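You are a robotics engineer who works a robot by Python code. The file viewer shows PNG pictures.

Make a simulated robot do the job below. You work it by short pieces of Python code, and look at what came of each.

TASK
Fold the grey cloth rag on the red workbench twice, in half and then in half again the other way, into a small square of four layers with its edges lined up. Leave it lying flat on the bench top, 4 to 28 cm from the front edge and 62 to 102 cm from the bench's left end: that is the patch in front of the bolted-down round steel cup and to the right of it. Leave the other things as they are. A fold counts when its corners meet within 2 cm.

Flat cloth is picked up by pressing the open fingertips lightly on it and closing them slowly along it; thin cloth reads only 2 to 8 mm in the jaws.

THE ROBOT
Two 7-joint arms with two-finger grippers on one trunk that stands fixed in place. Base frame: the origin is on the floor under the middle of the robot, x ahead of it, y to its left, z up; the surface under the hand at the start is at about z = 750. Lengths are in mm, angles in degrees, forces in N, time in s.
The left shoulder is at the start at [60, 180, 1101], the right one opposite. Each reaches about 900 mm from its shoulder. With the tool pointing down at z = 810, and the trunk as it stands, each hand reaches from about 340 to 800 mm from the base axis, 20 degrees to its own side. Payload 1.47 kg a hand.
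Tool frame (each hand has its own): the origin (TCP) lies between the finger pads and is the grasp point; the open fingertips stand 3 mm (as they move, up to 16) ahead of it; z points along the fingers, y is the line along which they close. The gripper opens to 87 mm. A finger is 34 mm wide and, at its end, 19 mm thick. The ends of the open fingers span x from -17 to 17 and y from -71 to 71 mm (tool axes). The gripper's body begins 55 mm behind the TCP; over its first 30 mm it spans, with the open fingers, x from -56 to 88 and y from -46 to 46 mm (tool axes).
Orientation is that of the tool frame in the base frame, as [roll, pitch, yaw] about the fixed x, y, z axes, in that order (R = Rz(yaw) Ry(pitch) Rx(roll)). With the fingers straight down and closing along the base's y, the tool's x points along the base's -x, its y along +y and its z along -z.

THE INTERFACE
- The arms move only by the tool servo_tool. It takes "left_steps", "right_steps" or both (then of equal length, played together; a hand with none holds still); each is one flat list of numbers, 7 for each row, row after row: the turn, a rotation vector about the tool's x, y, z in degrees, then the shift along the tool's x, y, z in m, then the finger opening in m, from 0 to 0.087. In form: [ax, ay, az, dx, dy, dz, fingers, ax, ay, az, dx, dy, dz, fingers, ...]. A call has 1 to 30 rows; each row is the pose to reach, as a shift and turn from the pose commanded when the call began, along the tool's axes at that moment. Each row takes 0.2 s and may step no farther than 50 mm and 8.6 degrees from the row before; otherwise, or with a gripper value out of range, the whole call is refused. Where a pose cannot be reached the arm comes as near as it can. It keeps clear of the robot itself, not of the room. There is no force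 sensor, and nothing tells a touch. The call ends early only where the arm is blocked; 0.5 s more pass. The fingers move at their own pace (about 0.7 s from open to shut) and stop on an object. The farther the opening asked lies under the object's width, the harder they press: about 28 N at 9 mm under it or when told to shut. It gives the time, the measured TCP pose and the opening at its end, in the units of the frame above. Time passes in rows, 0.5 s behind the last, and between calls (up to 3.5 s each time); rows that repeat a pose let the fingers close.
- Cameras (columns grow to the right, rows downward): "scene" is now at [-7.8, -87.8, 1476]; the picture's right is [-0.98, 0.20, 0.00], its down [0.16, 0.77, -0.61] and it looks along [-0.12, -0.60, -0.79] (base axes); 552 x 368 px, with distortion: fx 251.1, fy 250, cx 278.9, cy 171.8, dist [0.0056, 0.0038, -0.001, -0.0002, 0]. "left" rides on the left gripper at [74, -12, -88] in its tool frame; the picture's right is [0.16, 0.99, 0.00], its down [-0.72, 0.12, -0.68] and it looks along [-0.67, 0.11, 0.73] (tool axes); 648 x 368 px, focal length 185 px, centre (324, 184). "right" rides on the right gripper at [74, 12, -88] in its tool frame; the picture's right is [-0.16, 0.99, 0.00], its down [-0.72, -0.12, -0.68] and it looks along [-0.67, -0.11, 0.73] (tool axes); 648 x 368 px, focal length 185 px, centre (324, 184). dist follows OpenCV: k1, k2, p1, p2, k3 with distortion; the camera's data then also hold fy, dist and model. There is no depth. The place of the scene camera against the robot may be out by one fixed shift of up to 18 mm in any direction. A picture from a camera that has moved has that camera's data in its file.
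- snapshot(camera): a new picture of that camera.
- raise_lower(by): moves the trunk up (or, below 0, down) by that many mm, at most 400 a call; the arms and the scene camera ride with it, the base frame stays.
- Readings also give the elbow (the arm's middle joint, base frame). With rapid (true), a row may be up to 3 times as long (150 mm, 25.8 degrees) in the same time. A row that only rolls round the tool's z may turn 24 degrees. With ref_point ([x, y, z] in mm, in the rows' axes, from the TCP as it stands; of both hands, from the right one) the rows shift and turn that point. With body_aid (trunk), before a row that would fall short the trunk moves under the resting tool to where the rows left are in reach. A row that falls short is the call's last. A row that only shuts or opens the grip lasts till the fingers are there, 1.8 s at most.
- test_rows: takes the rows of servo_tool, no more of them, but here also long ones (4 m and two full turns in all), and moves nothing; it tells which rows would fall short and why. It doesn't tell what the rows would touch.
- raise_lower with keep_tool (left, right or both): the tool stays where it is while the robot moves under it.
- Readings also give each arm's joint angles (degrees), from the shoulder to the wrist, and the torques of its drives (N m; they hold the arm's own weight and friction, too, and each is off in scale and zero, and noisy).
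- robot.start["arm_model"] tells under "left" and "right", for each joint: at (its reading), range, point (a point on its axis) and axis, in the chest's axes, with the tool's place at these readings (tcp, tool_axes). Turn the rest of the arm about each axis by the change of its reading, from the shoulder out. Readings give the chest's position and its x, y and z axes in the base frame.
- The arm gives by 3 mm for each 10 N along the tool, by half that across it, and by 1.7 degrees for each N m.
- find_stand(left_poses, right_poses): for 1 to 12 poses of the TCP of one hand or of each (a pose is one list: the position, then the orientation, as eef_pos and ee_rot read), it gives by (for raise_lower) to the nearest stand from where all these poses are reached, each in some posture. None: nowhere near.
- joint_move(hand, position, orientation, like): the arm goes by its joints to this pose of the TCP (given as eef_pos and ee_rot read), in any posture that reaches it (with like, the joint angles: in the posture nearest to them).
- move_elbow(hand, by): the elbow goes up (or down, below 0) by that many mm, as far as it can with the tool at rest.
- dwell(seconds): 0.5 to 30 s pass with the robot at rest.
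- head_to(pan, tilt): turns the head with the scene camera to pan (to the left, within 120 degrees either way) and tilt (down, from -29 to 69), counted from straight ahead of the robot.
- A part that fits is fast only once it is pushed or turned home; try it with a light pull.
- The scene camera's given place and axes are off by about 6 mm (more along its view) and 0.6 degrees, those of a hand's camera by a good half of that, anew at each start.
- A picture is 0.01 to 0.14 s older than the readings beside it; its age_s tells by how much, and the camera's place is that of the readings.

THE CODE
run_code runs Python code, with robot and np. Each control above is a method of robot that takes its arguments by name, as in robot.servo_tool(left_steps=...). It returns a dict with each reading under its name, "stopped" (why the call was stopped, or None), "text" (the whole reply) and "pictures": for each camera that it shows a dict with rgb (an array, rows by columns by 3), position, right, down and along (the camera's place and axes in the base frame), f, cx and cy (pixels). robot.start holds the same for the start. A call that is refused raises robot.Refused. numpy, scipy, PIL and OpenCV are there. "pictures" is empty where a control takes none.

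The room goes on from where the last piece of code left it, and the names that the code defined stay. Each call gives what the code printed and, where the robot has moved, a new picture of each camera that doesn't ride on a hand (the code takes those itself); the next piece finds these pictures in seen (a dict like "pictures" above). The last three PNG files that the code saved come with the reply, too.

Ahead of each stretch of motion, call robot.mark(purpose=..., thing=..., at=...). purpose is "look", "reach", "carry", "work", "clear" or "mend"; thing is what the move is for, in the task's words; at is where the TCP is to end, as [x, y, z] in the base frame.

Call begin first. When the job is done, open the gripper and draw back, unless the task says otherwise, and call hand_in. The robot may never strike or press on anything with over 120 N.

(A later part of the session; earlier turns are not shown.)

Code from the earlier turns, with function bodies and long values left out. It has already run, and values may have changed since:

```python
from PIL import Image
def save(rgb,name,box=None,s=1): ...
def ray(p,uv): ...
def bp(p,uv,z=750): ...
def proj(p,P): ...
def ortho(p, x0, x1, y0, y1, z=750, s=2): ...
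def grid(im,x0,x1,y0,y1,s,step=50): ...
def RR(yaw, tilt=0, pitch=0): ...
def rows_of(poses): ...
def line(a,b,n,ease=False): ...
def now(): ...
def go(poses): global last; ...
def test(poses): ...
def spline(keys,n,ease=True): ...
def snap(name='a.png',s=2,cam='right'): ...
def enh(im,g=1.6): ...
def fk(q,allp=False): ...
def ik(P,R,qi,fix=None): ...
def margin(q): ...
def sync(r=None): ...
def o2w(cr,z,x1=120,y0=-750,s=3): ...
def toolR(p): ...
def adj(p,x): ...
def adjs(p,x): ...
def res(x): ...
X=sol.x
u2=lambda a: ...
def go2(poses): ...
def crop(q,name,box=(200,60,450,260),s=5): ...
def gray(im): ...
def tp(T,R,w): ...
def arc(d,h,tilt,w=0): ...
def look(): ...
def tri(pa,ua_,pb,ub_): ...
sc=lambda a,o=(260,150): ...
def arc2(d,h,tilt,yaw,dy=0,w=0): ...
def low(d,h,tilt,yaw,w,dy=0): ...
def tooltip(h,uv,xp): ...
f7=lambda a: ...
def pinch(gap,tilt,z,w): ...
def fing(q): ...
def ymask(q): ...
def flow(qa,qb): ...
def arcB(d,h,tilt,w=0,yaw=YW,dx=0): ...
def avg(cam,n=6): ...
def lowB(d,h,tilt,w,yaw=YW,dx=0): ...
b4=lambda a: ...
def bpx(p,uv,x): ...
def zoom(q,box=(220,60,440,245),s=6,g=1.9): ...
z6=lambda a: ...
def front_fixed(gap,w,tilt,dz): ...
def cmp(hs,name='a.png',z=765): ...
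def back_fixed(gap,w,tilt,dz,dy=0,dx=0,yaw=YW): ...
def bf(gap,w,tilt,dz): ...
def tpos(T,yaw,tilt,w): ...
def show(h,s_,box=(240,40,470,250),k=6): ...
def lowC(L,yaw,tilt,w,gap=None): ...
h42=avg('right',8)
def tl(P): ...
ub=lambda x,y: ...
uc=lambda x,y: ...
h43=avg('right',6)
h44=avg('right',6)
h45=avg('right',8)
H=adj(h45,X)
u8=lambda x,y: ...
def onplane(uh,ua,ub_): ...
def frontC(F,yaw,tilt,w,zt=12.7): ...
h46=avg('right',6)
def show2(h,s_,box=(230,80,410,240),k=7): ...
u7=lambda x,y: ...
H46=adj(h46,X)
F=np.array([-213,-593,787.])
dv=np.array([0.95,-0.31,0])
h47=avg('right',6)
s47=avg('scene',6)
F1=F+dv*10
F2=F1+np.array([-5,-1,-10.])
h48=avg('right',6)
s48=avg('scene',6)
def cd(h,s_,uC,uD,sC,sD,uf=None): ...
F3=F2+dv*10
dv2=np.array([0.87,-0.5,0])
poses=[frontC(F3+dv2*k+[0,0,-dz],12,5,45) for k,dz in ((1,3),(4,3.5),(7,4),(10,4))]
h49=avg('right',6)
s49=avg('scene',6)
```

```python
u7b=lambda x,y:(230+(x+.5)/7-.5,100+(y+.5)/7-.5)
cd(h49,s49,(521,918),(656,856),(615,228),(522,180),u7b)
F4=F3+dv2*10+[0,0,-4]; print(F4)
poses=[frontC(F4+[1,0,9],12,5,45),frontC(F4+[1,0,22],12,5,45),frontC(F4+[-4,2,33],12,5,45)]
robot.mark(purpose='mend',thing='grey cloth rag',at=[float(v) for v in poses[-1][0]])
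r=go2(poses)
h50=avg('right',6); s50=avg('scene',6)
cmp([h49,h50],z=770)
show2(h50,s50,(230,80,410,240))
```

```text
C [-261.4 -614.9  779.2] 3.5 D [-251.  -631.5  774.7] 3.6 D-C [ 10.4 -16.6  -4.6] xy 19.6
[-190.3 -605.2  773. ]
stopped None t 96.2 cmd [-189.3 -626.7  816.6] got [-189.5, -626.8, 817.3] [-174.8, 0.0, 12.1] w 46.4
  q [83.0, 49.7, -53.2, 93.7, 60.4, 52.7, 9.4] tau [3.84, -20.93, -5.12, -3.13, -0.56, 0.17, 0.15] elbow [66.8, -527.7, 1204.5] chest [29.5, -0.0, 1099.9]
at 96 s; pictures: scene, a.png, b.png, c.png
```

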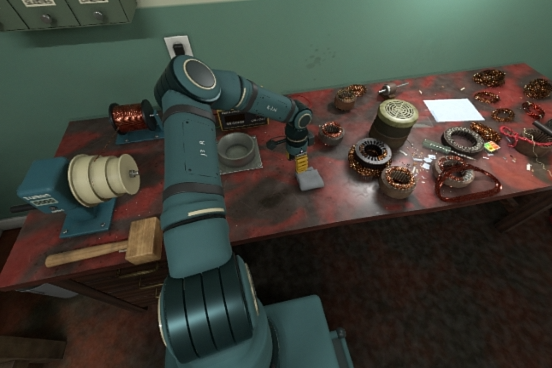

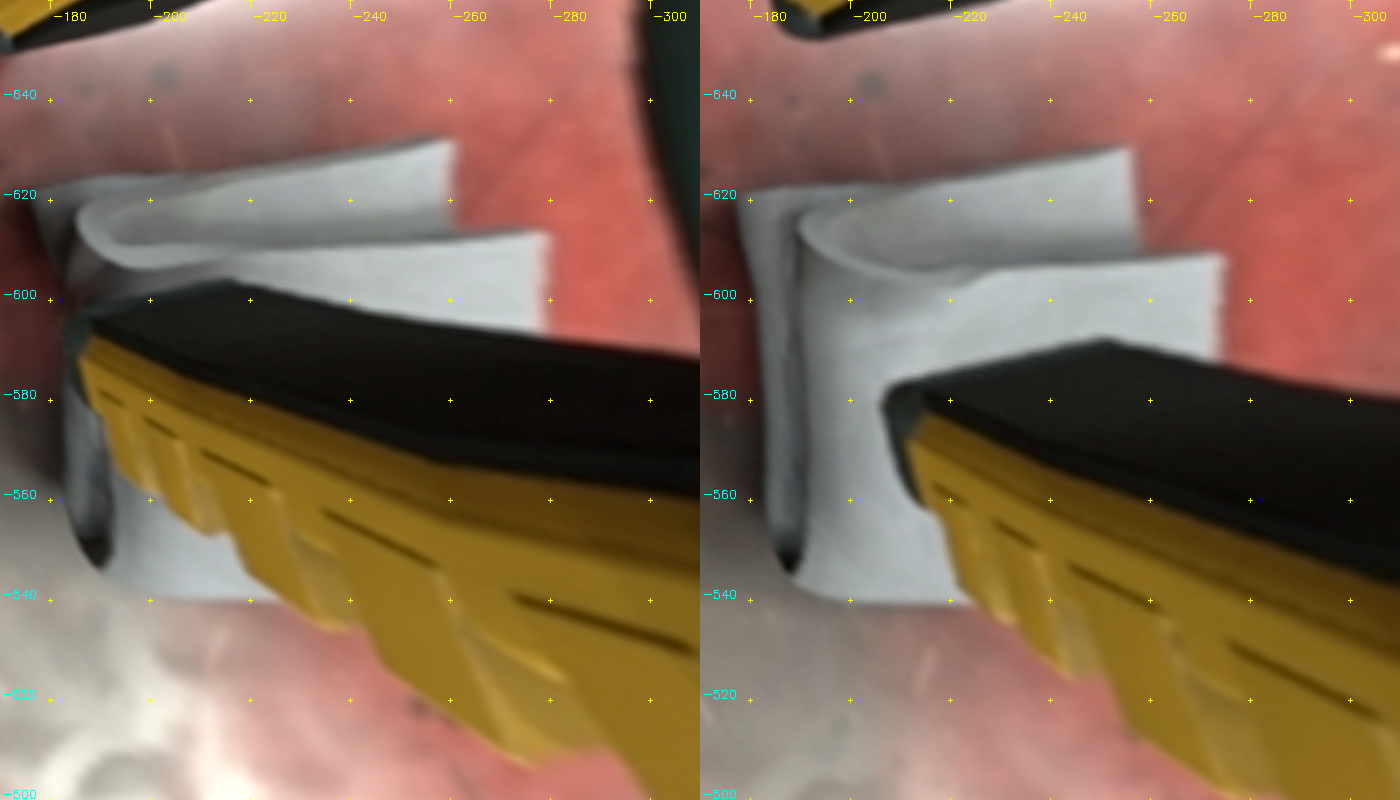

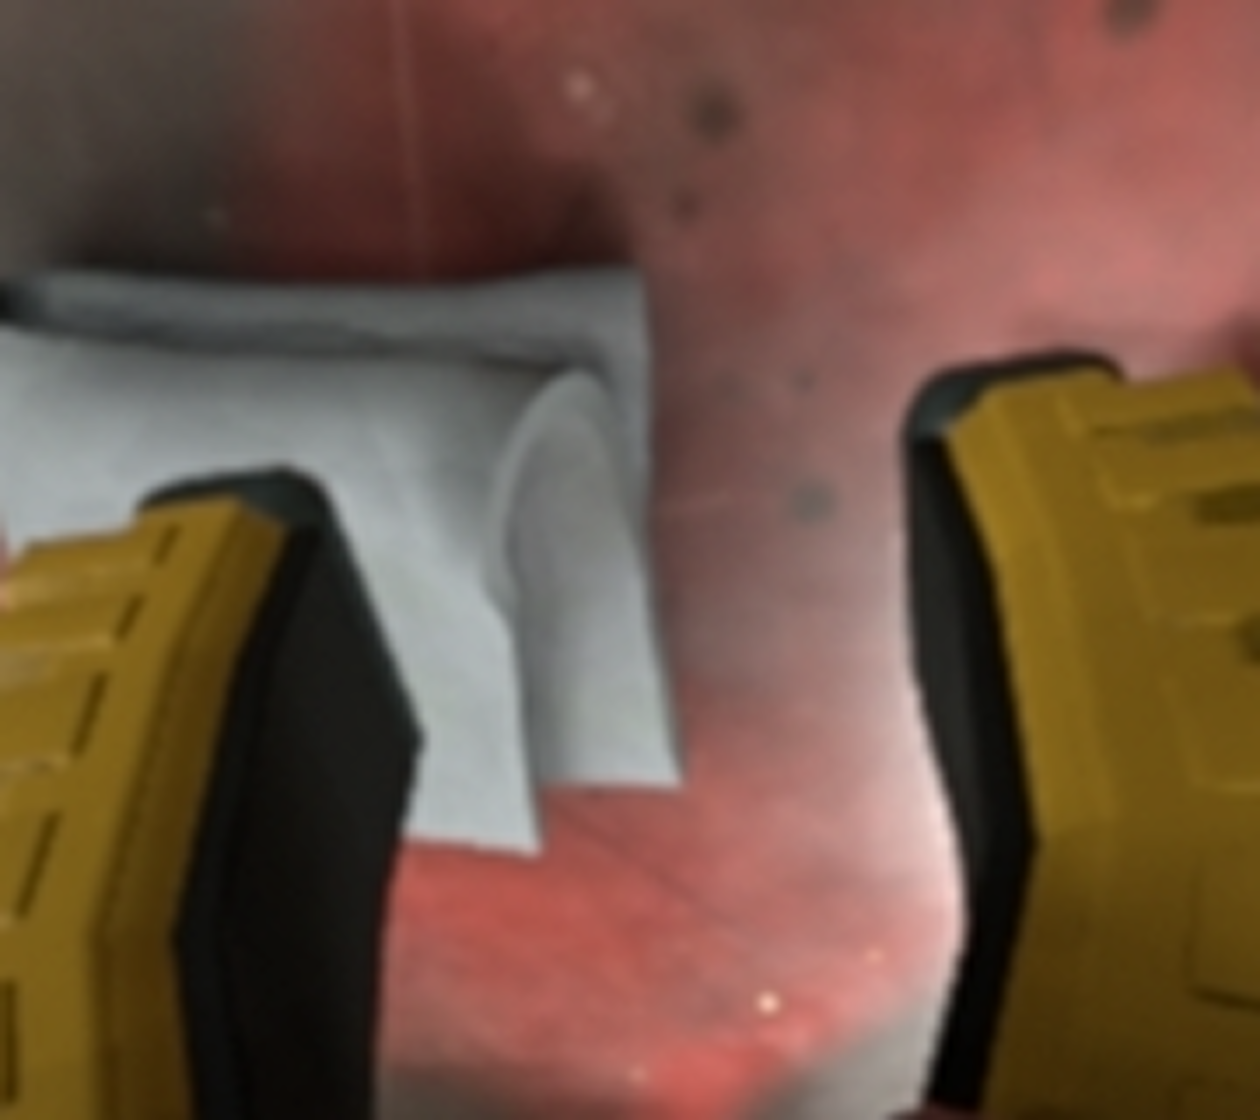

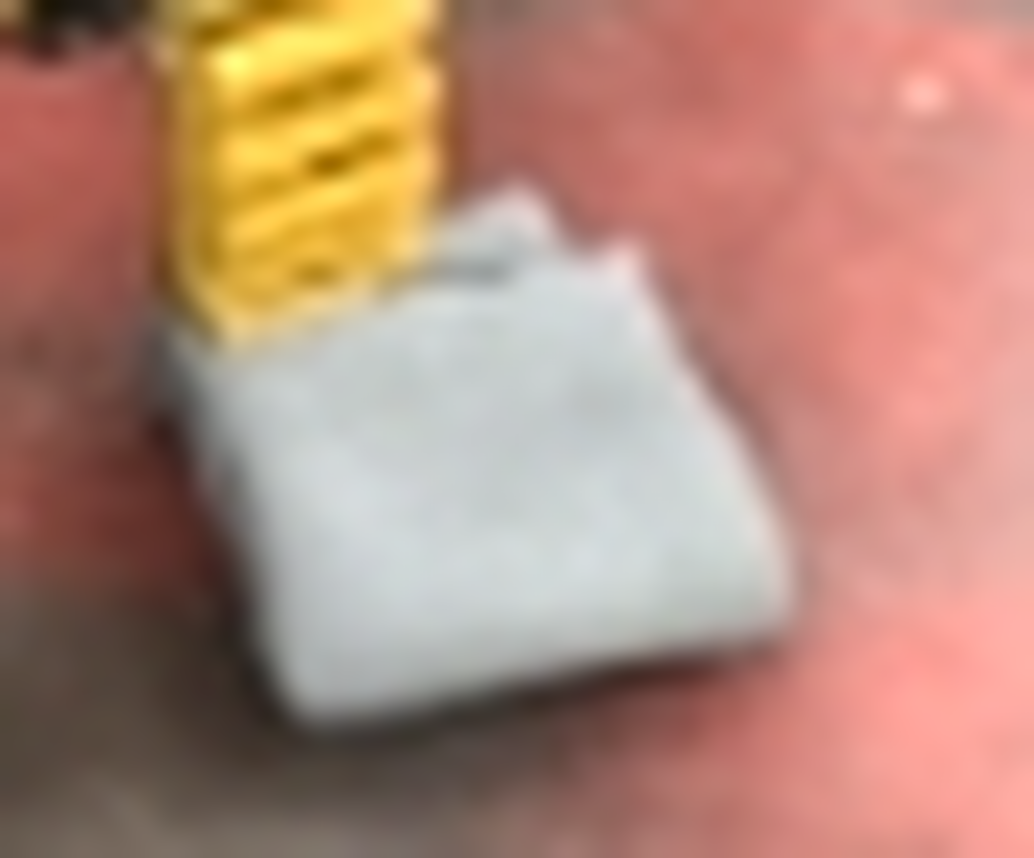

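```python
C,D=cd(h50,s50,(541,856),(682,787),(634,243),(522,183))
H=adj(h50,X); S=adjs(s50,X[7:13])
for u in [(330,722),(450,700),(560,672),(680,655),(770,640)]:
    print('nose',bp(S,[uc(*u)],763)[0].round(1))
print('right',[bp(S,[uc(*u)],z)[0].round(1) for u,z in [((795,600),763),((760,470),772),((690,350),775)]])
print('l4 edge',[bp(H,[u7(*u)],z)[0].round(1) for u,z in [((527,760),778),((515,650),780),((490,530),788)]])
print('l3 edge',[bp(H,[u7(*u)],z)[0].round(1) for u,z in [((665,690),771),((648,590),770),((615,450),771)]])
print('lower edge',[bp(H,[u7(*u)],z)[0].round(1) for u,z in [((642,275),760),((650,400),758),((650,540),756)]])
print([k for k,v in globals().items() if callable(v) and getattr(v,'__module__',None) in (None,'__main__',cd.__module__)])
```

```text
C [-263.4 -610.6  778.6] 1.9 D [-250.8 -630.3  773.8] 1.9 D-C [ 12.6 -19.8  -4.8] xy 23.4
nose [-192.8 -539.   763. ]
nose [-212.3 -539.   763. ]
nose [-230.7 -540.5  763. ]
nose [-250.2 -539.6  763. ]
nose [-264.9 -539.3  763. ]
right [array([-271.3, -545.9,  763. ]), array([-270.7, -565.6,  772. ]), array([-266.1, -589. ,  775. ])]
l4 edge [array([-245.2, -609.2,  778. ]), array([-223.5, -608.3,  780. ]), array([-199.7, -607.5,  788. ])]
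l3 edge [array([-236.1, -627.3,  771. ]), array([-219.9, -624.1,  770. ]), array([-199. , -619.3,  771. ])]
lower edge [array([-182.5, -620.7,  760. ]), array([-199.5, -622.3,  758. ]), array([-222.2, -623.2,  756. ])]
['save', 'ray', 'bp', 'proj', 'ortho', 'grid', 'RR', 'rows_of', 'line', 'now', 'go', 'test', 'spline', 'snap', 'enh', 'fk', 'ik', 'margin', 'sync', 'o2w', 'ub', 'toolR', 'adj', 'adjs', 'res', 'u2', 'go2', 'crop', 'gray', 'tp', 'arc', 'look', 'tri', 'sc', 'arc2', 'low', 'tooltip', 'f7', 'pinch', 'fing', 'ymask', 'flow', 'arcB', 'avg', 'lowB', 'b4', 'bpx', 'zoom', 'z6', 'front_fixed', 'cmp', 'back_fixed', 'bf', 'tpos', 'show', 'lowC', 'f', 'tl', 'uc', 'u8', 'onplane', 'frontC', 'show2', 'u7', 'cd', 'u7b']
at 96 s; pictures: none, as the robot has not moved
```

```python
for h,u,w in [(h44,ub(590,582),0.1),(h43,ub(615,570),7.9),(h42,ub(680,560),19.9),(h46,u7(1070,349),46.4),(h45,u8(1265,714),56.6)]:
    print(w,tooltip(h,u,15).round(1))
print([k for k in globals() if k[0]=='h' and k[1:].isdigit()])
print(robot.start['pictures'].keys())
ims=[globals()[k]['rgb'] for k in ['h1','h2','h3','h4'] if k in globals()]
if 'right' in robot.start['pictures']: ims=[robot.start['pictures']['right']['rgb']]+ims[:3]
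Image.fromarray(np.vstack([np.hstack(ims[:2]),np.hstack(ims[2:4])])).save('a.png')
```

```text
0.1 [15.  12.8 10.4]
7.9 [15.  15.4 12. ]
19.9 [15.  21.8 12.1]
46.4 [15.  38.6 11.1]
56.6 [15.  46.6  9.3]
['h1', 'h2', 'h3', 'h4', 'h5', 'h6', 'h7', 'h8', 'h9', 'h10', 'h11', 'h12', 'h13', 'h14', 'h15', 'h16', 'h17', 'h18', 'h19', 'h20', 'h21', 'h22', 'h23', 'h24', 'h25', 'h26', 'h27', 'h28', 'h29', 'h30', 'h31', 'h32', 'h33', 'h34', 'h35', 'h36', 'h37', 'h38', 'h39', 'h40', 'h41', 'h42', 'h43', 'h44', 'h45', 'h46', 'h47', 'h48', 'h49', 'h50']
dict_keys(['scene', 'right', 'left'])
at 96 s; pictures: a.png
```

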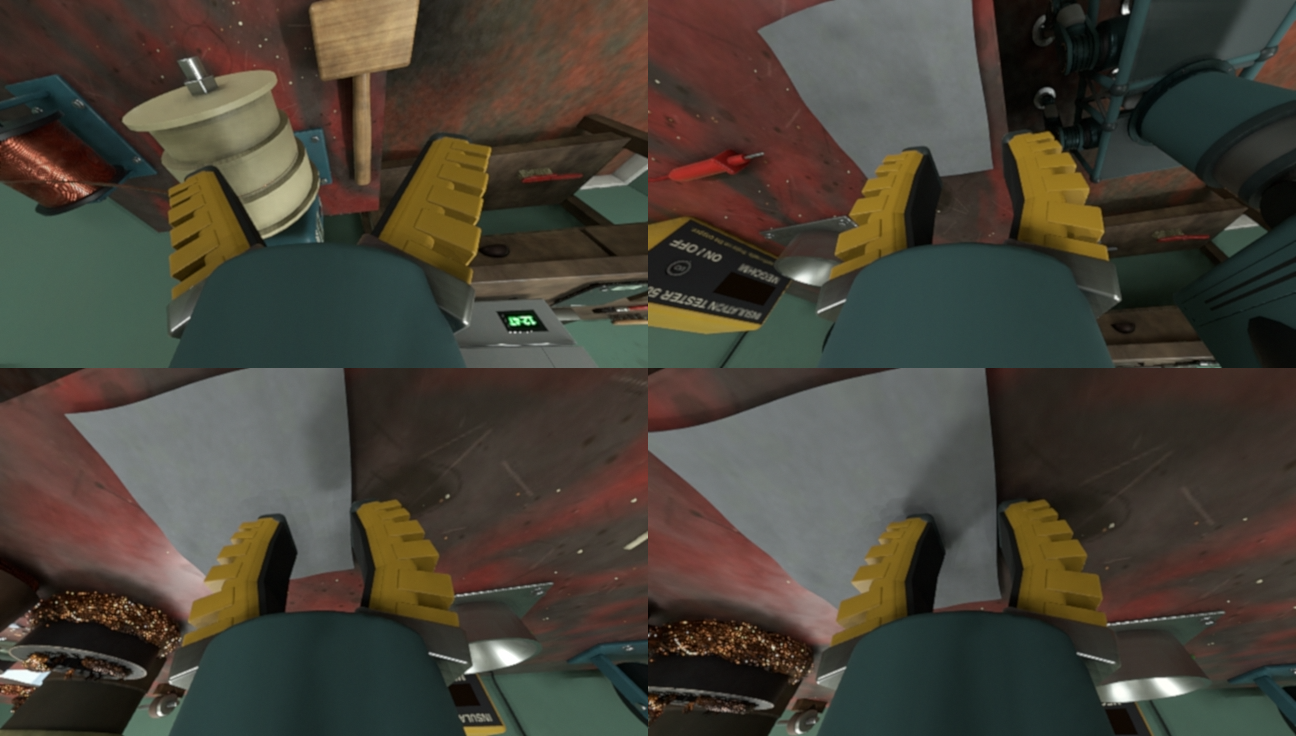

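```python
def zt(wr): return 16-(65-np.sqrt(65**2-(0.6*wr-13)**2))
poses=[(np.array([-212,-606,817.]),RR(11,3),60),(np.array([-236,-585,810.]),RR(9,1),71),(np.array([-245,-576,798.]),RR(8,0),71),(np.array([-245,-576,786.]),RR(8,0),71)]
print(test(poses))
robot.mark(purpose='mend',thing='grey cloth rag',at=[-245,-576,786])
r=go2(poses)
h51=avg('right',6); s51=avg('scene',6)
cmp([h50,h51],z=772)
show2(h51,s51,(210,40,450,220),5)
```

```text
every row is in reach
{'stopped': None, 'text': 'every row is in reach', 'every row is in reach': '', 'pictures': {}}
stopped None t 97.5 cmd [-245. -576.  786.] got [-246.8, -576.2, 786.0] [-179.8, -0.1, 8.1] w 72.6
  q [94.0, 51.4, -47.2, 98.2, 72.0, 48.3, -5.6] tau [3.79, -20.68, -5.19, -2.58, -0.25, -0.04, 0.11] elbow [11.6, -531.1, 1189.8] chest [29.6, -0.0, 1100.1]
at 97 s; pictures: scene, a.png, b.png, c.png
```

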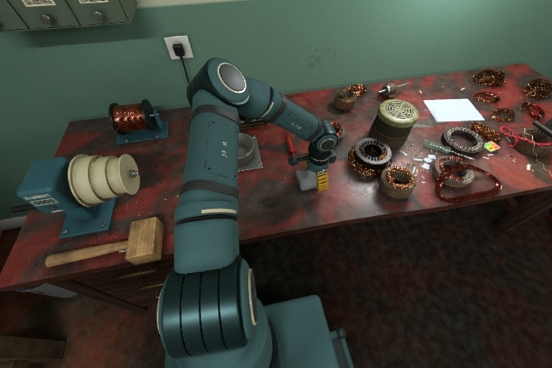

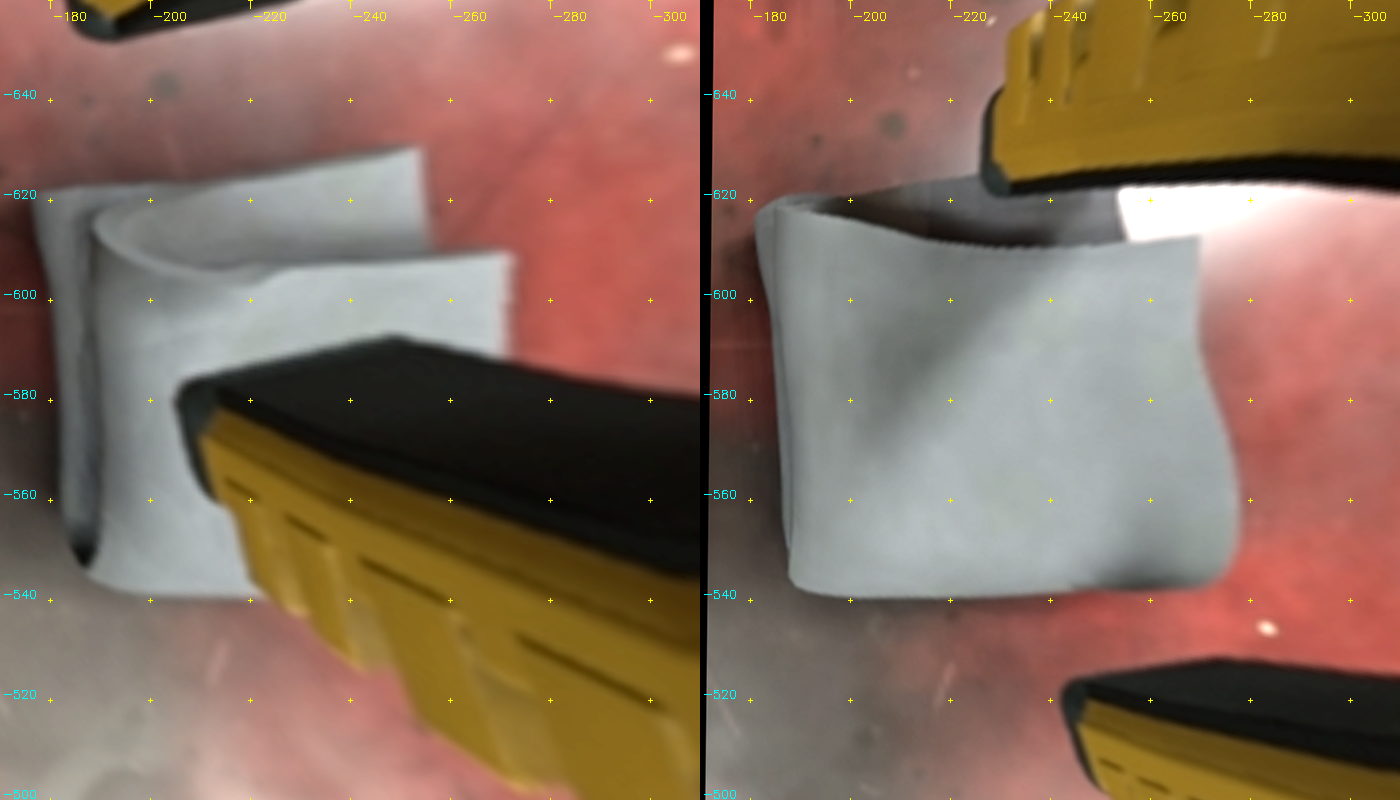

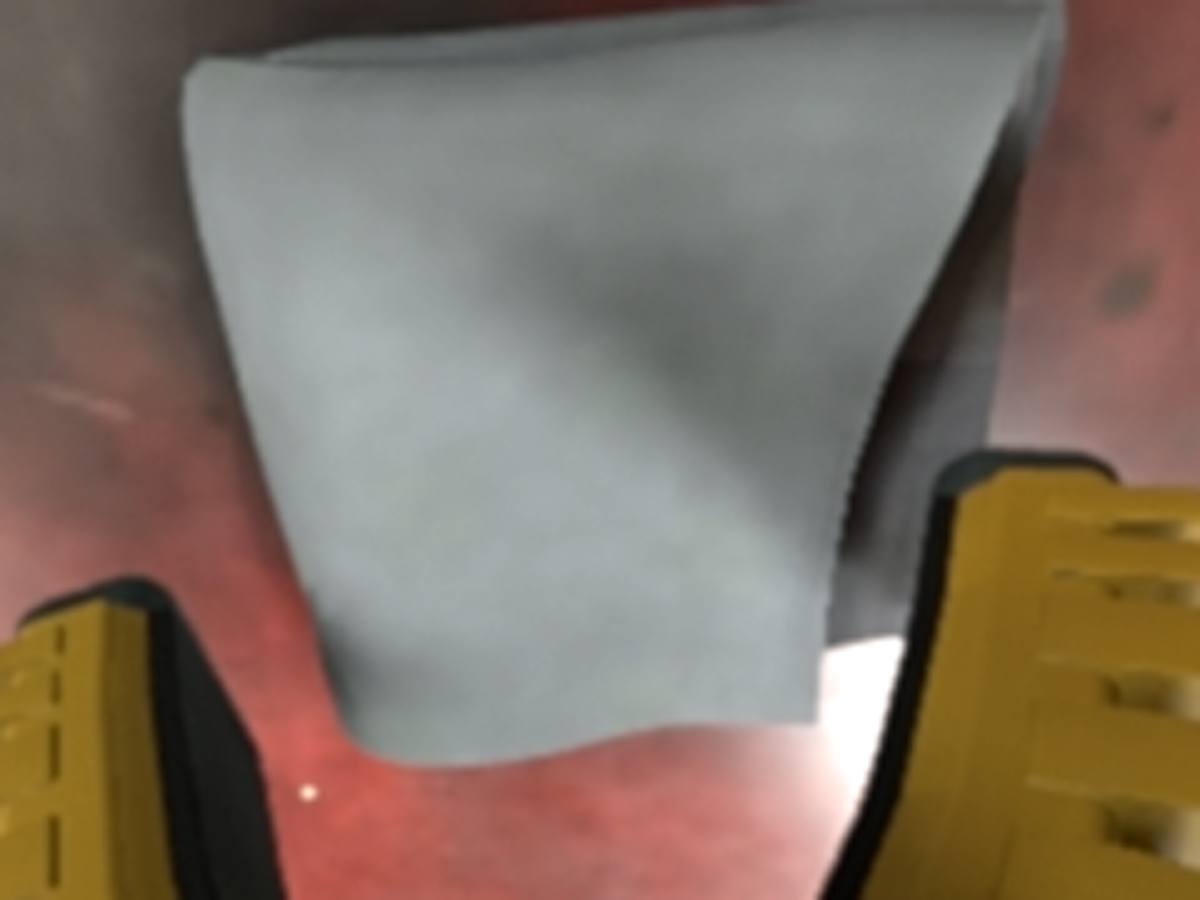

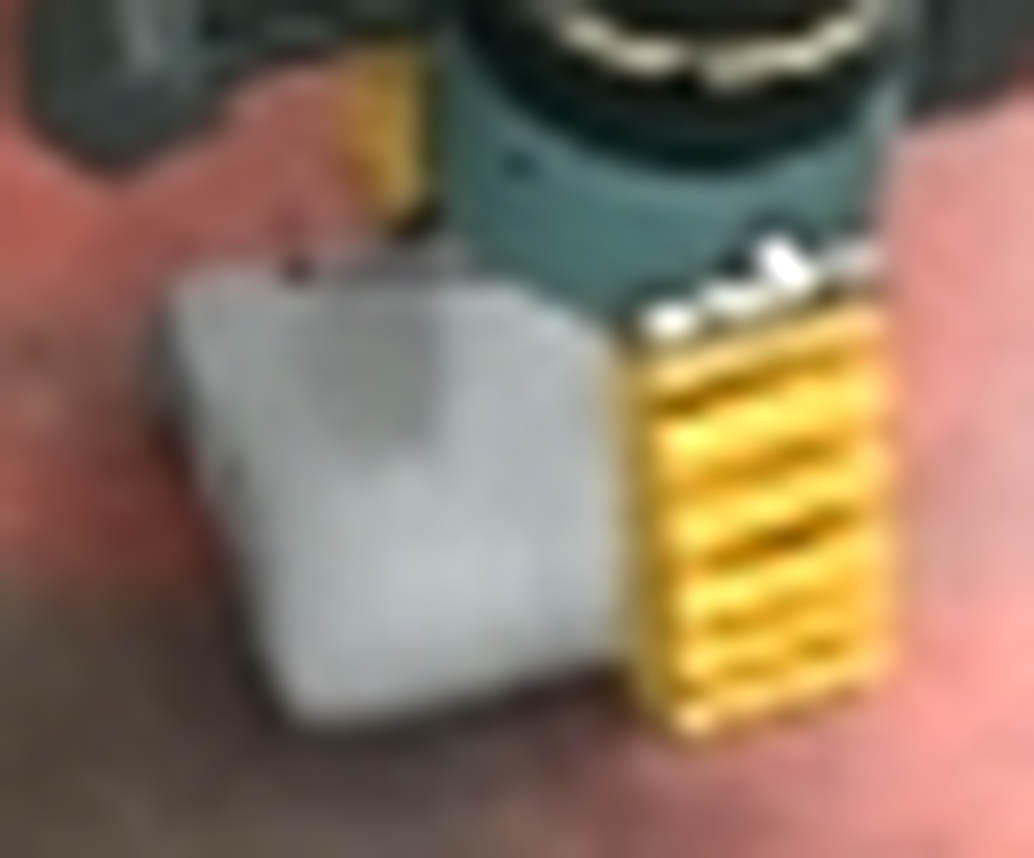

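```python
print(zt(72.6),zt(66),zt(60),zt(54))
Pp=np.array([-243,-575,766.6]); Rp=RR(8,0)
poses=[(Pp+[0,0,9],Rp,71),(Pp+[0,0,2],Rp,71),(Pp,Rp,71),(Pp+[0,0,0.2],Rp,67),(Pp+[0,0,1.3],Rp,63),(Pp+[0,0,2.4],Rp,60),(Pp+[0,0,3.0],Rp,60)]
robot.mark(purpose='mend',thing='grey cloth rag',at=[float(v) for v in poses[-1][0]])
r=go2(poses)
h52=avg('right',6); s52=avg('scene',6)
cmp([h51,h52],z=765)
show2(h52,s52,(210,40,450,220),5)
```

```text
8.367991075163161 10.308009577122043 11.794736614282655 13.037408069647782
stopped None t 100.1 cmd [-243.  -575.   769.6] got [-242.5, -576.5, 770.3] [179.9, -0.1, 8.1] w 61.3
  q [94.6, 52.7, -45.7, 97.9, 73.7, 47.1, -6.6] tau [4.37, -19.7, -4.78, -1.97, -0.59, 0.0, 0.15] elbow [7.7, -533.3, 1184.7] chest [29.7, -0.0, 1100.1]
at 100 s; pictures: scene, a.png, b.png, c.png
```

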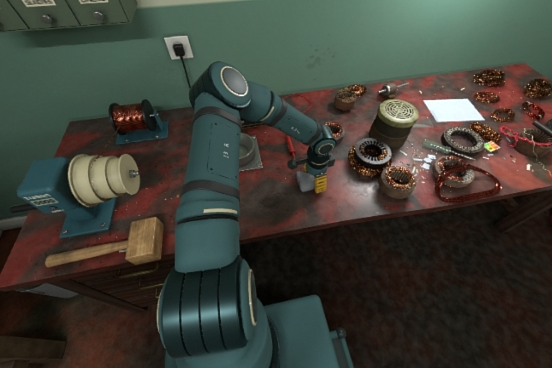

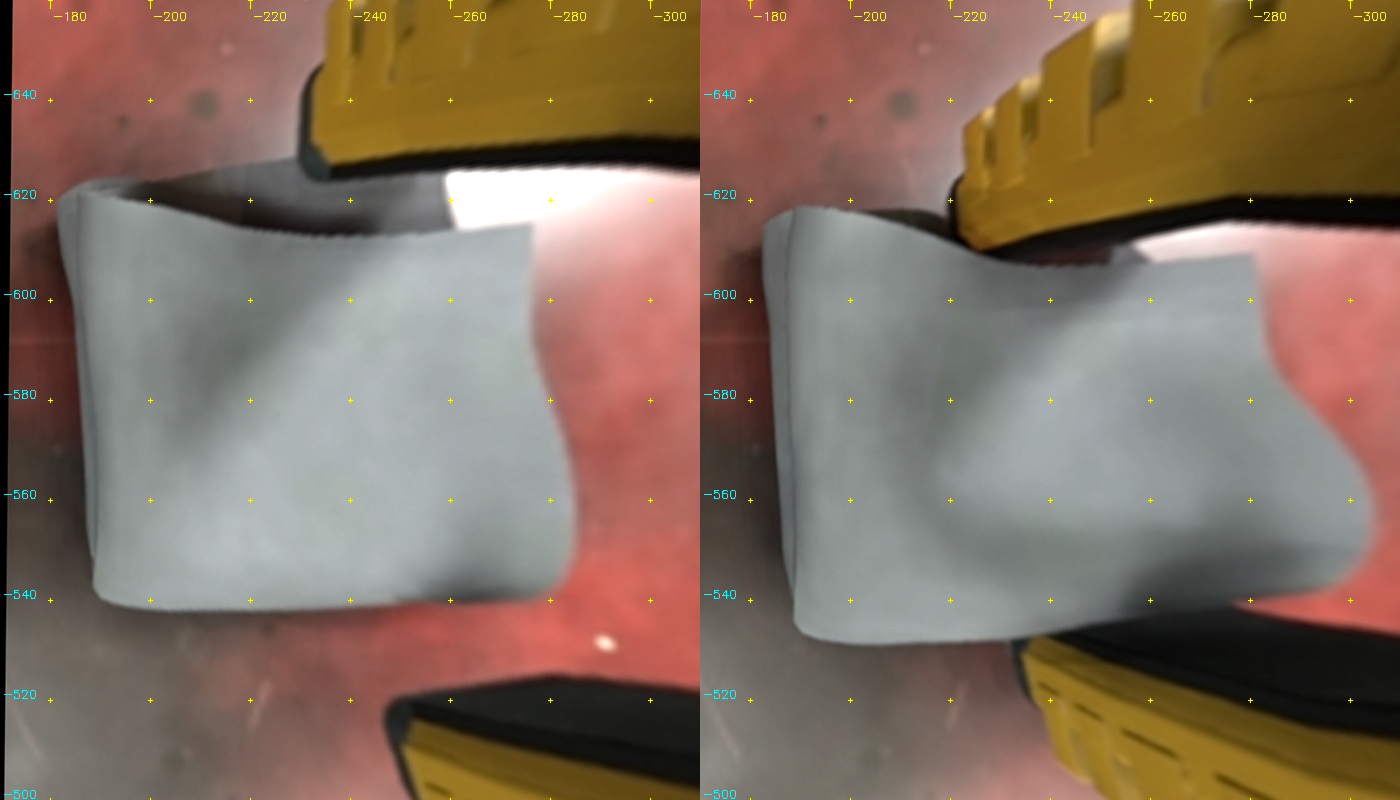

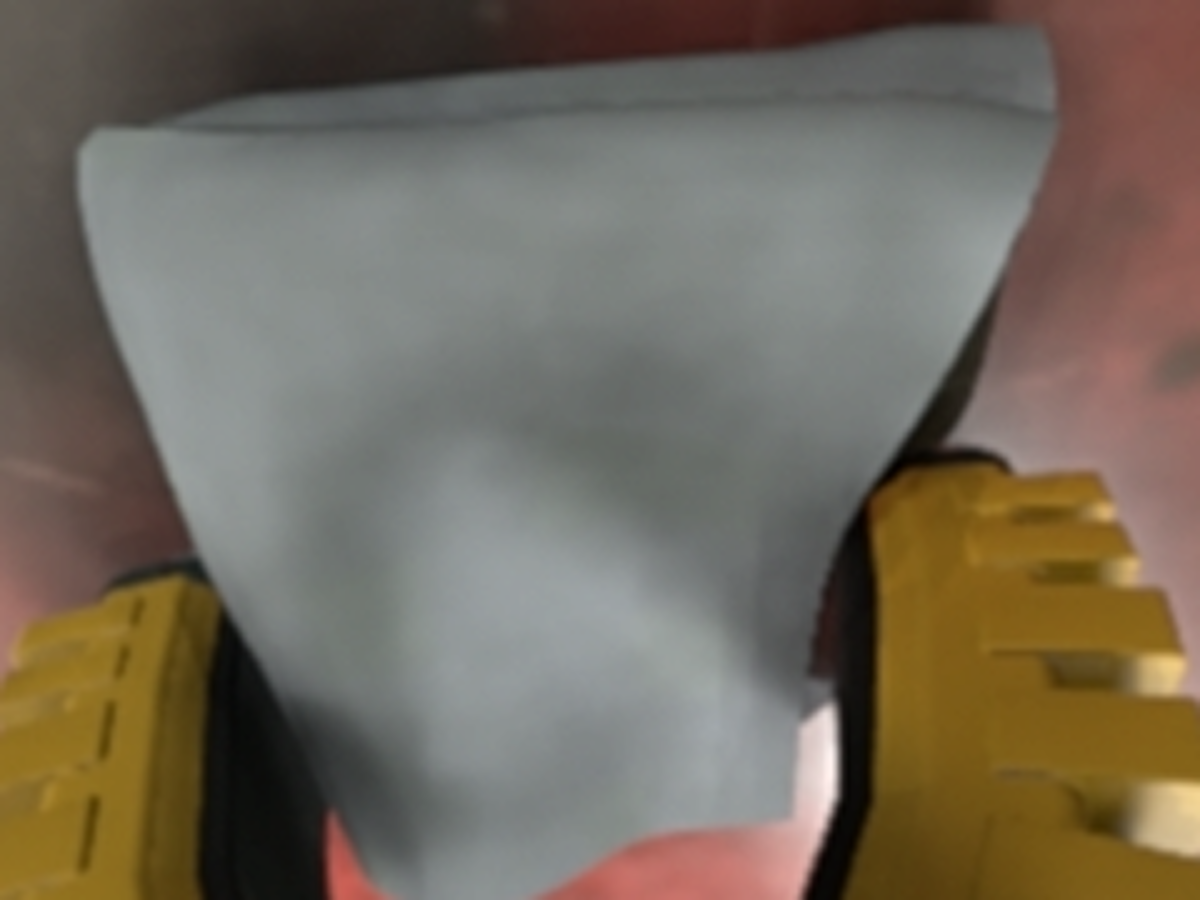

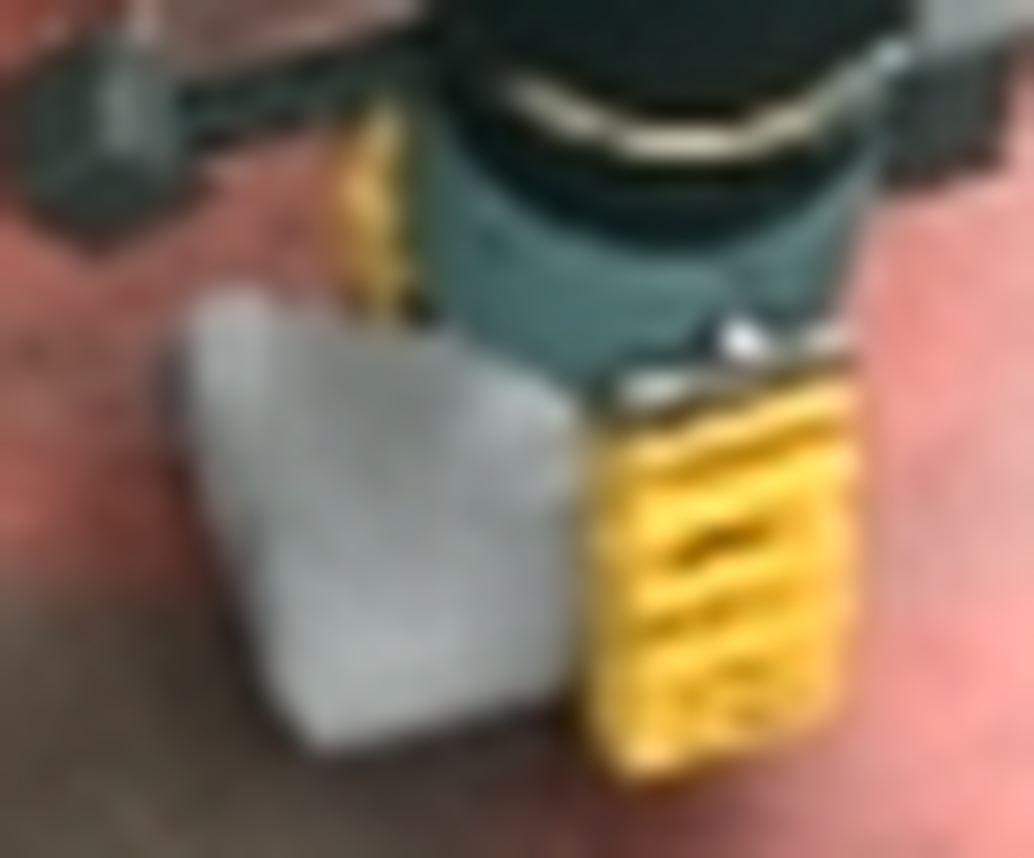

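```python
Pn,Rn,_=now()
poses=[(Pn+[-0.4,2.5,0.5],Rn,65),(Pn+[-0.7,5,4],Rn,70),(Pn+[-0.7,5,18],Rn,70),(Pn+[2,3,36],Rn,68),
       (np.array([-232,-578,822.]),RR(14,1),62),(np.array([-220,-585,826.]),RR(22,2),56),(np.array([-208,-592,826.]),RR(30,4),52),(np.array([-200,-597,826.]),RR(38,6),50)]
print(test(poses)['text'])
robot.mark(purpose='mend',thing='grey cloth rag',at=[float(v) for v in poses[-1][0]])
r=go2(poses)
h53=avg('right',6); s53=avg('scene',6)
cmp([h50,h53],z=772)
show2(h53,s53,(230,80,410,240))
```

```text
every row is in reach
every row is in reach
stopped None t 102.1 cmd [-200. -597.  826.] got [-199.9, -598.6, 825.0] [-173.6, 0.0, 38.2] w 51.1
  q [83.9, 45.7, -51.0, 100.1, 58.3, 46.0, -19.7] tau [3.7, -19.84, -5.36, -3.49, -0.6, 0.06, 0.17] elbow [57.5, -524.0, 1226.9] chest [31.2, 0.0, 1101.1]
at 102 s; pictures: scene, a.png, b.png, c.png
```

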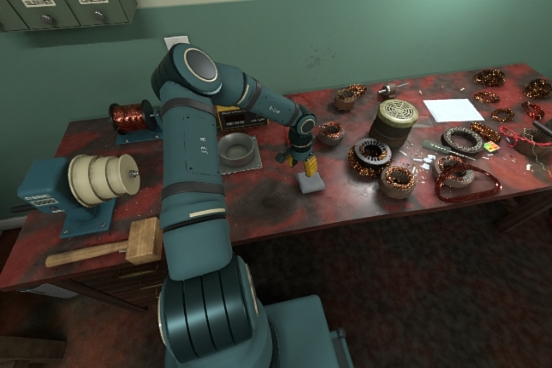

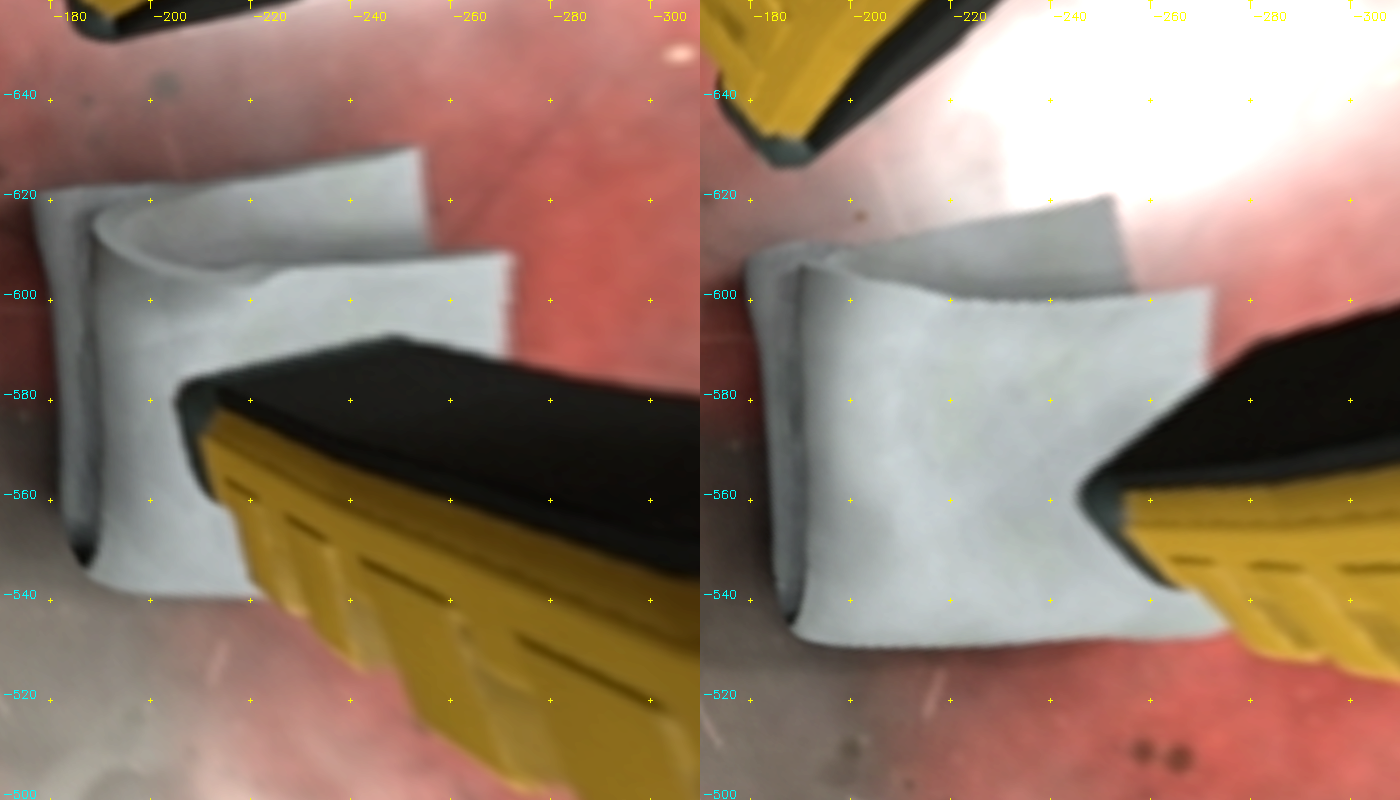

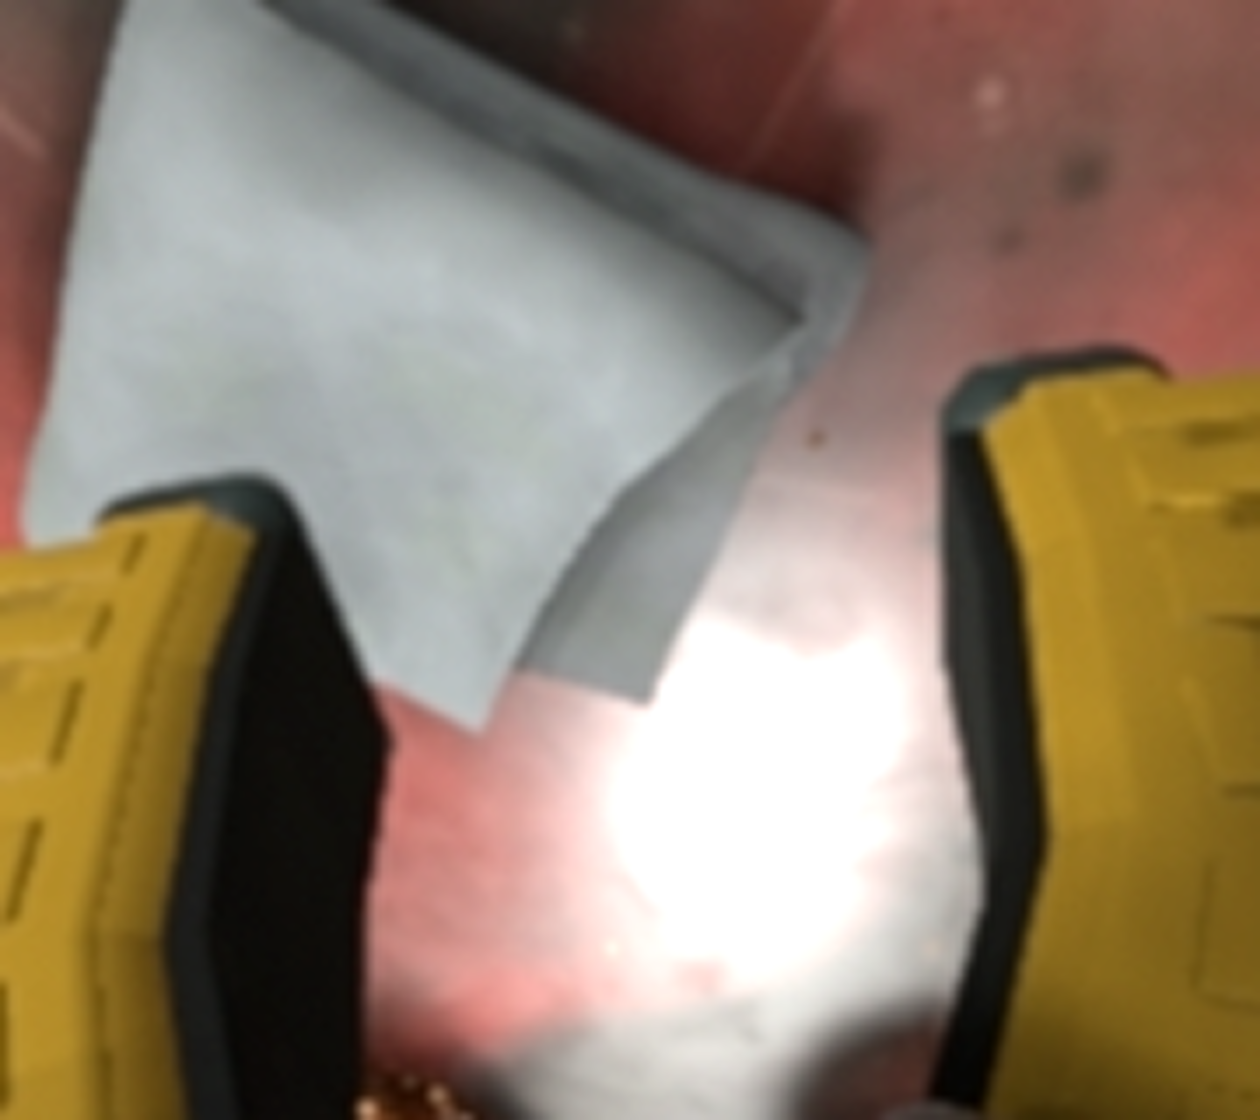

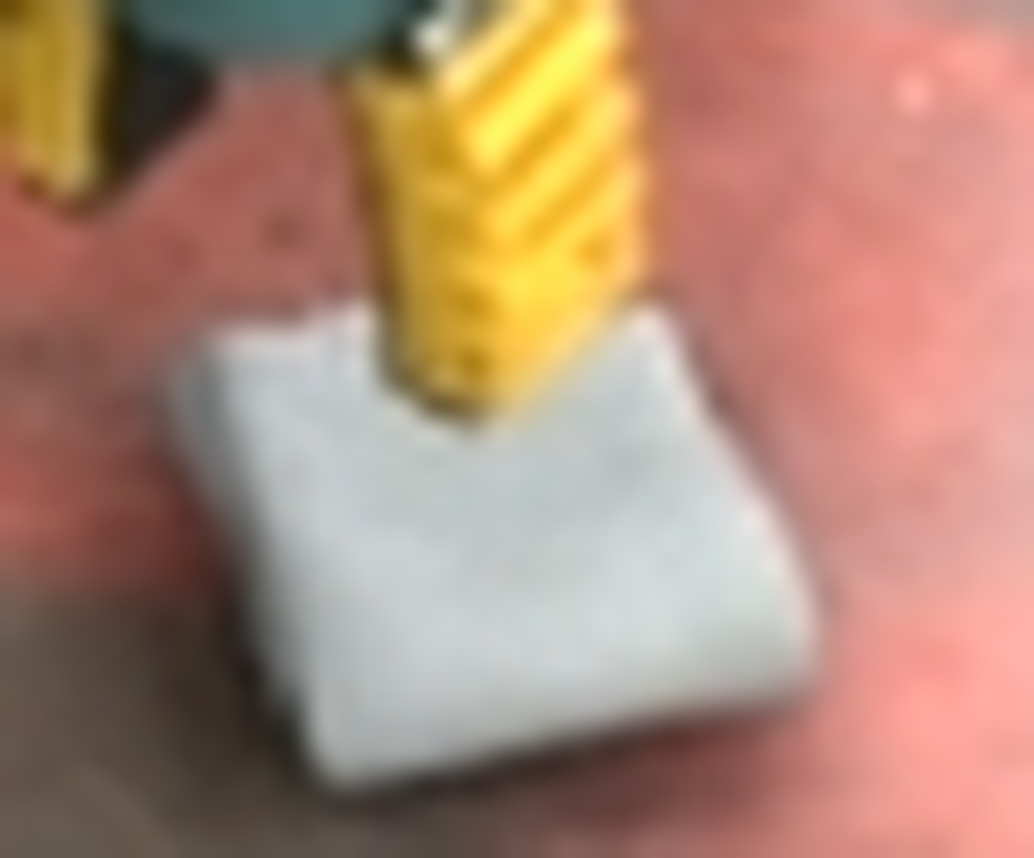

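```python
def anch(L,yaw,tilt,w,wr=None):
    wr=(w+1.4) if wr is None else wr
    R=RR(yaw,tilt); M_=R.as_matrix()
    return (np.array(L,float)-zt(wr)*M_[:,2]-0.6*wr*M_[:,1],R,w)
L=np.array([-185.5,-594,759.]); Rq=RR(80,15); ax=-Rq.as_matrix()[:,2]
goal=anch(L+26*ax,80,15,38); print(goal[0])
Pn,Rn,_=now()
poses=[(Pn+(goal[0]-Pn)*a+[0,0,b],RR(38+42*f,6+9*f),50-12*f) for f,a,b in ((.17,.1,0),(.35,.2,1),(.53,.35,2),(.71,.55,3),(.87,.8,2),(1,1,0))]
print(test(poses)['text'])
robot.mark(purpose='mend',thing='grey cloth rag',at=[float(v) for v in poses[-1][0]])
r=go2(poses)
h54=avg('right',6); s54=avg('scene',6)
cmp([h53,h54],z=772)
show2(h54,s54,(200,20,440,220),5)
```

```text
[-197.51 -591.88  804.84]
every row is in reach
every row is in reach
stopped None t 103.8 cmd [-197.5 -591.9  804.8] got [-197.8, -593.9, 804.3] [-164.7, -0.3, 80.3] w 40.1
  q [83.3, 43.4, -43.8, 105.6, 53.2, 26.4, -55.9] tau [3.06, -20.28, -4.47, -2.69, -0.45, -0.28, 0.16] elbow [64.7, -518.9, 1241.4] chest [31.0, 0.0, 1101.6]
at 104 s; pictures: scene, a.png, b.png, c.png
```

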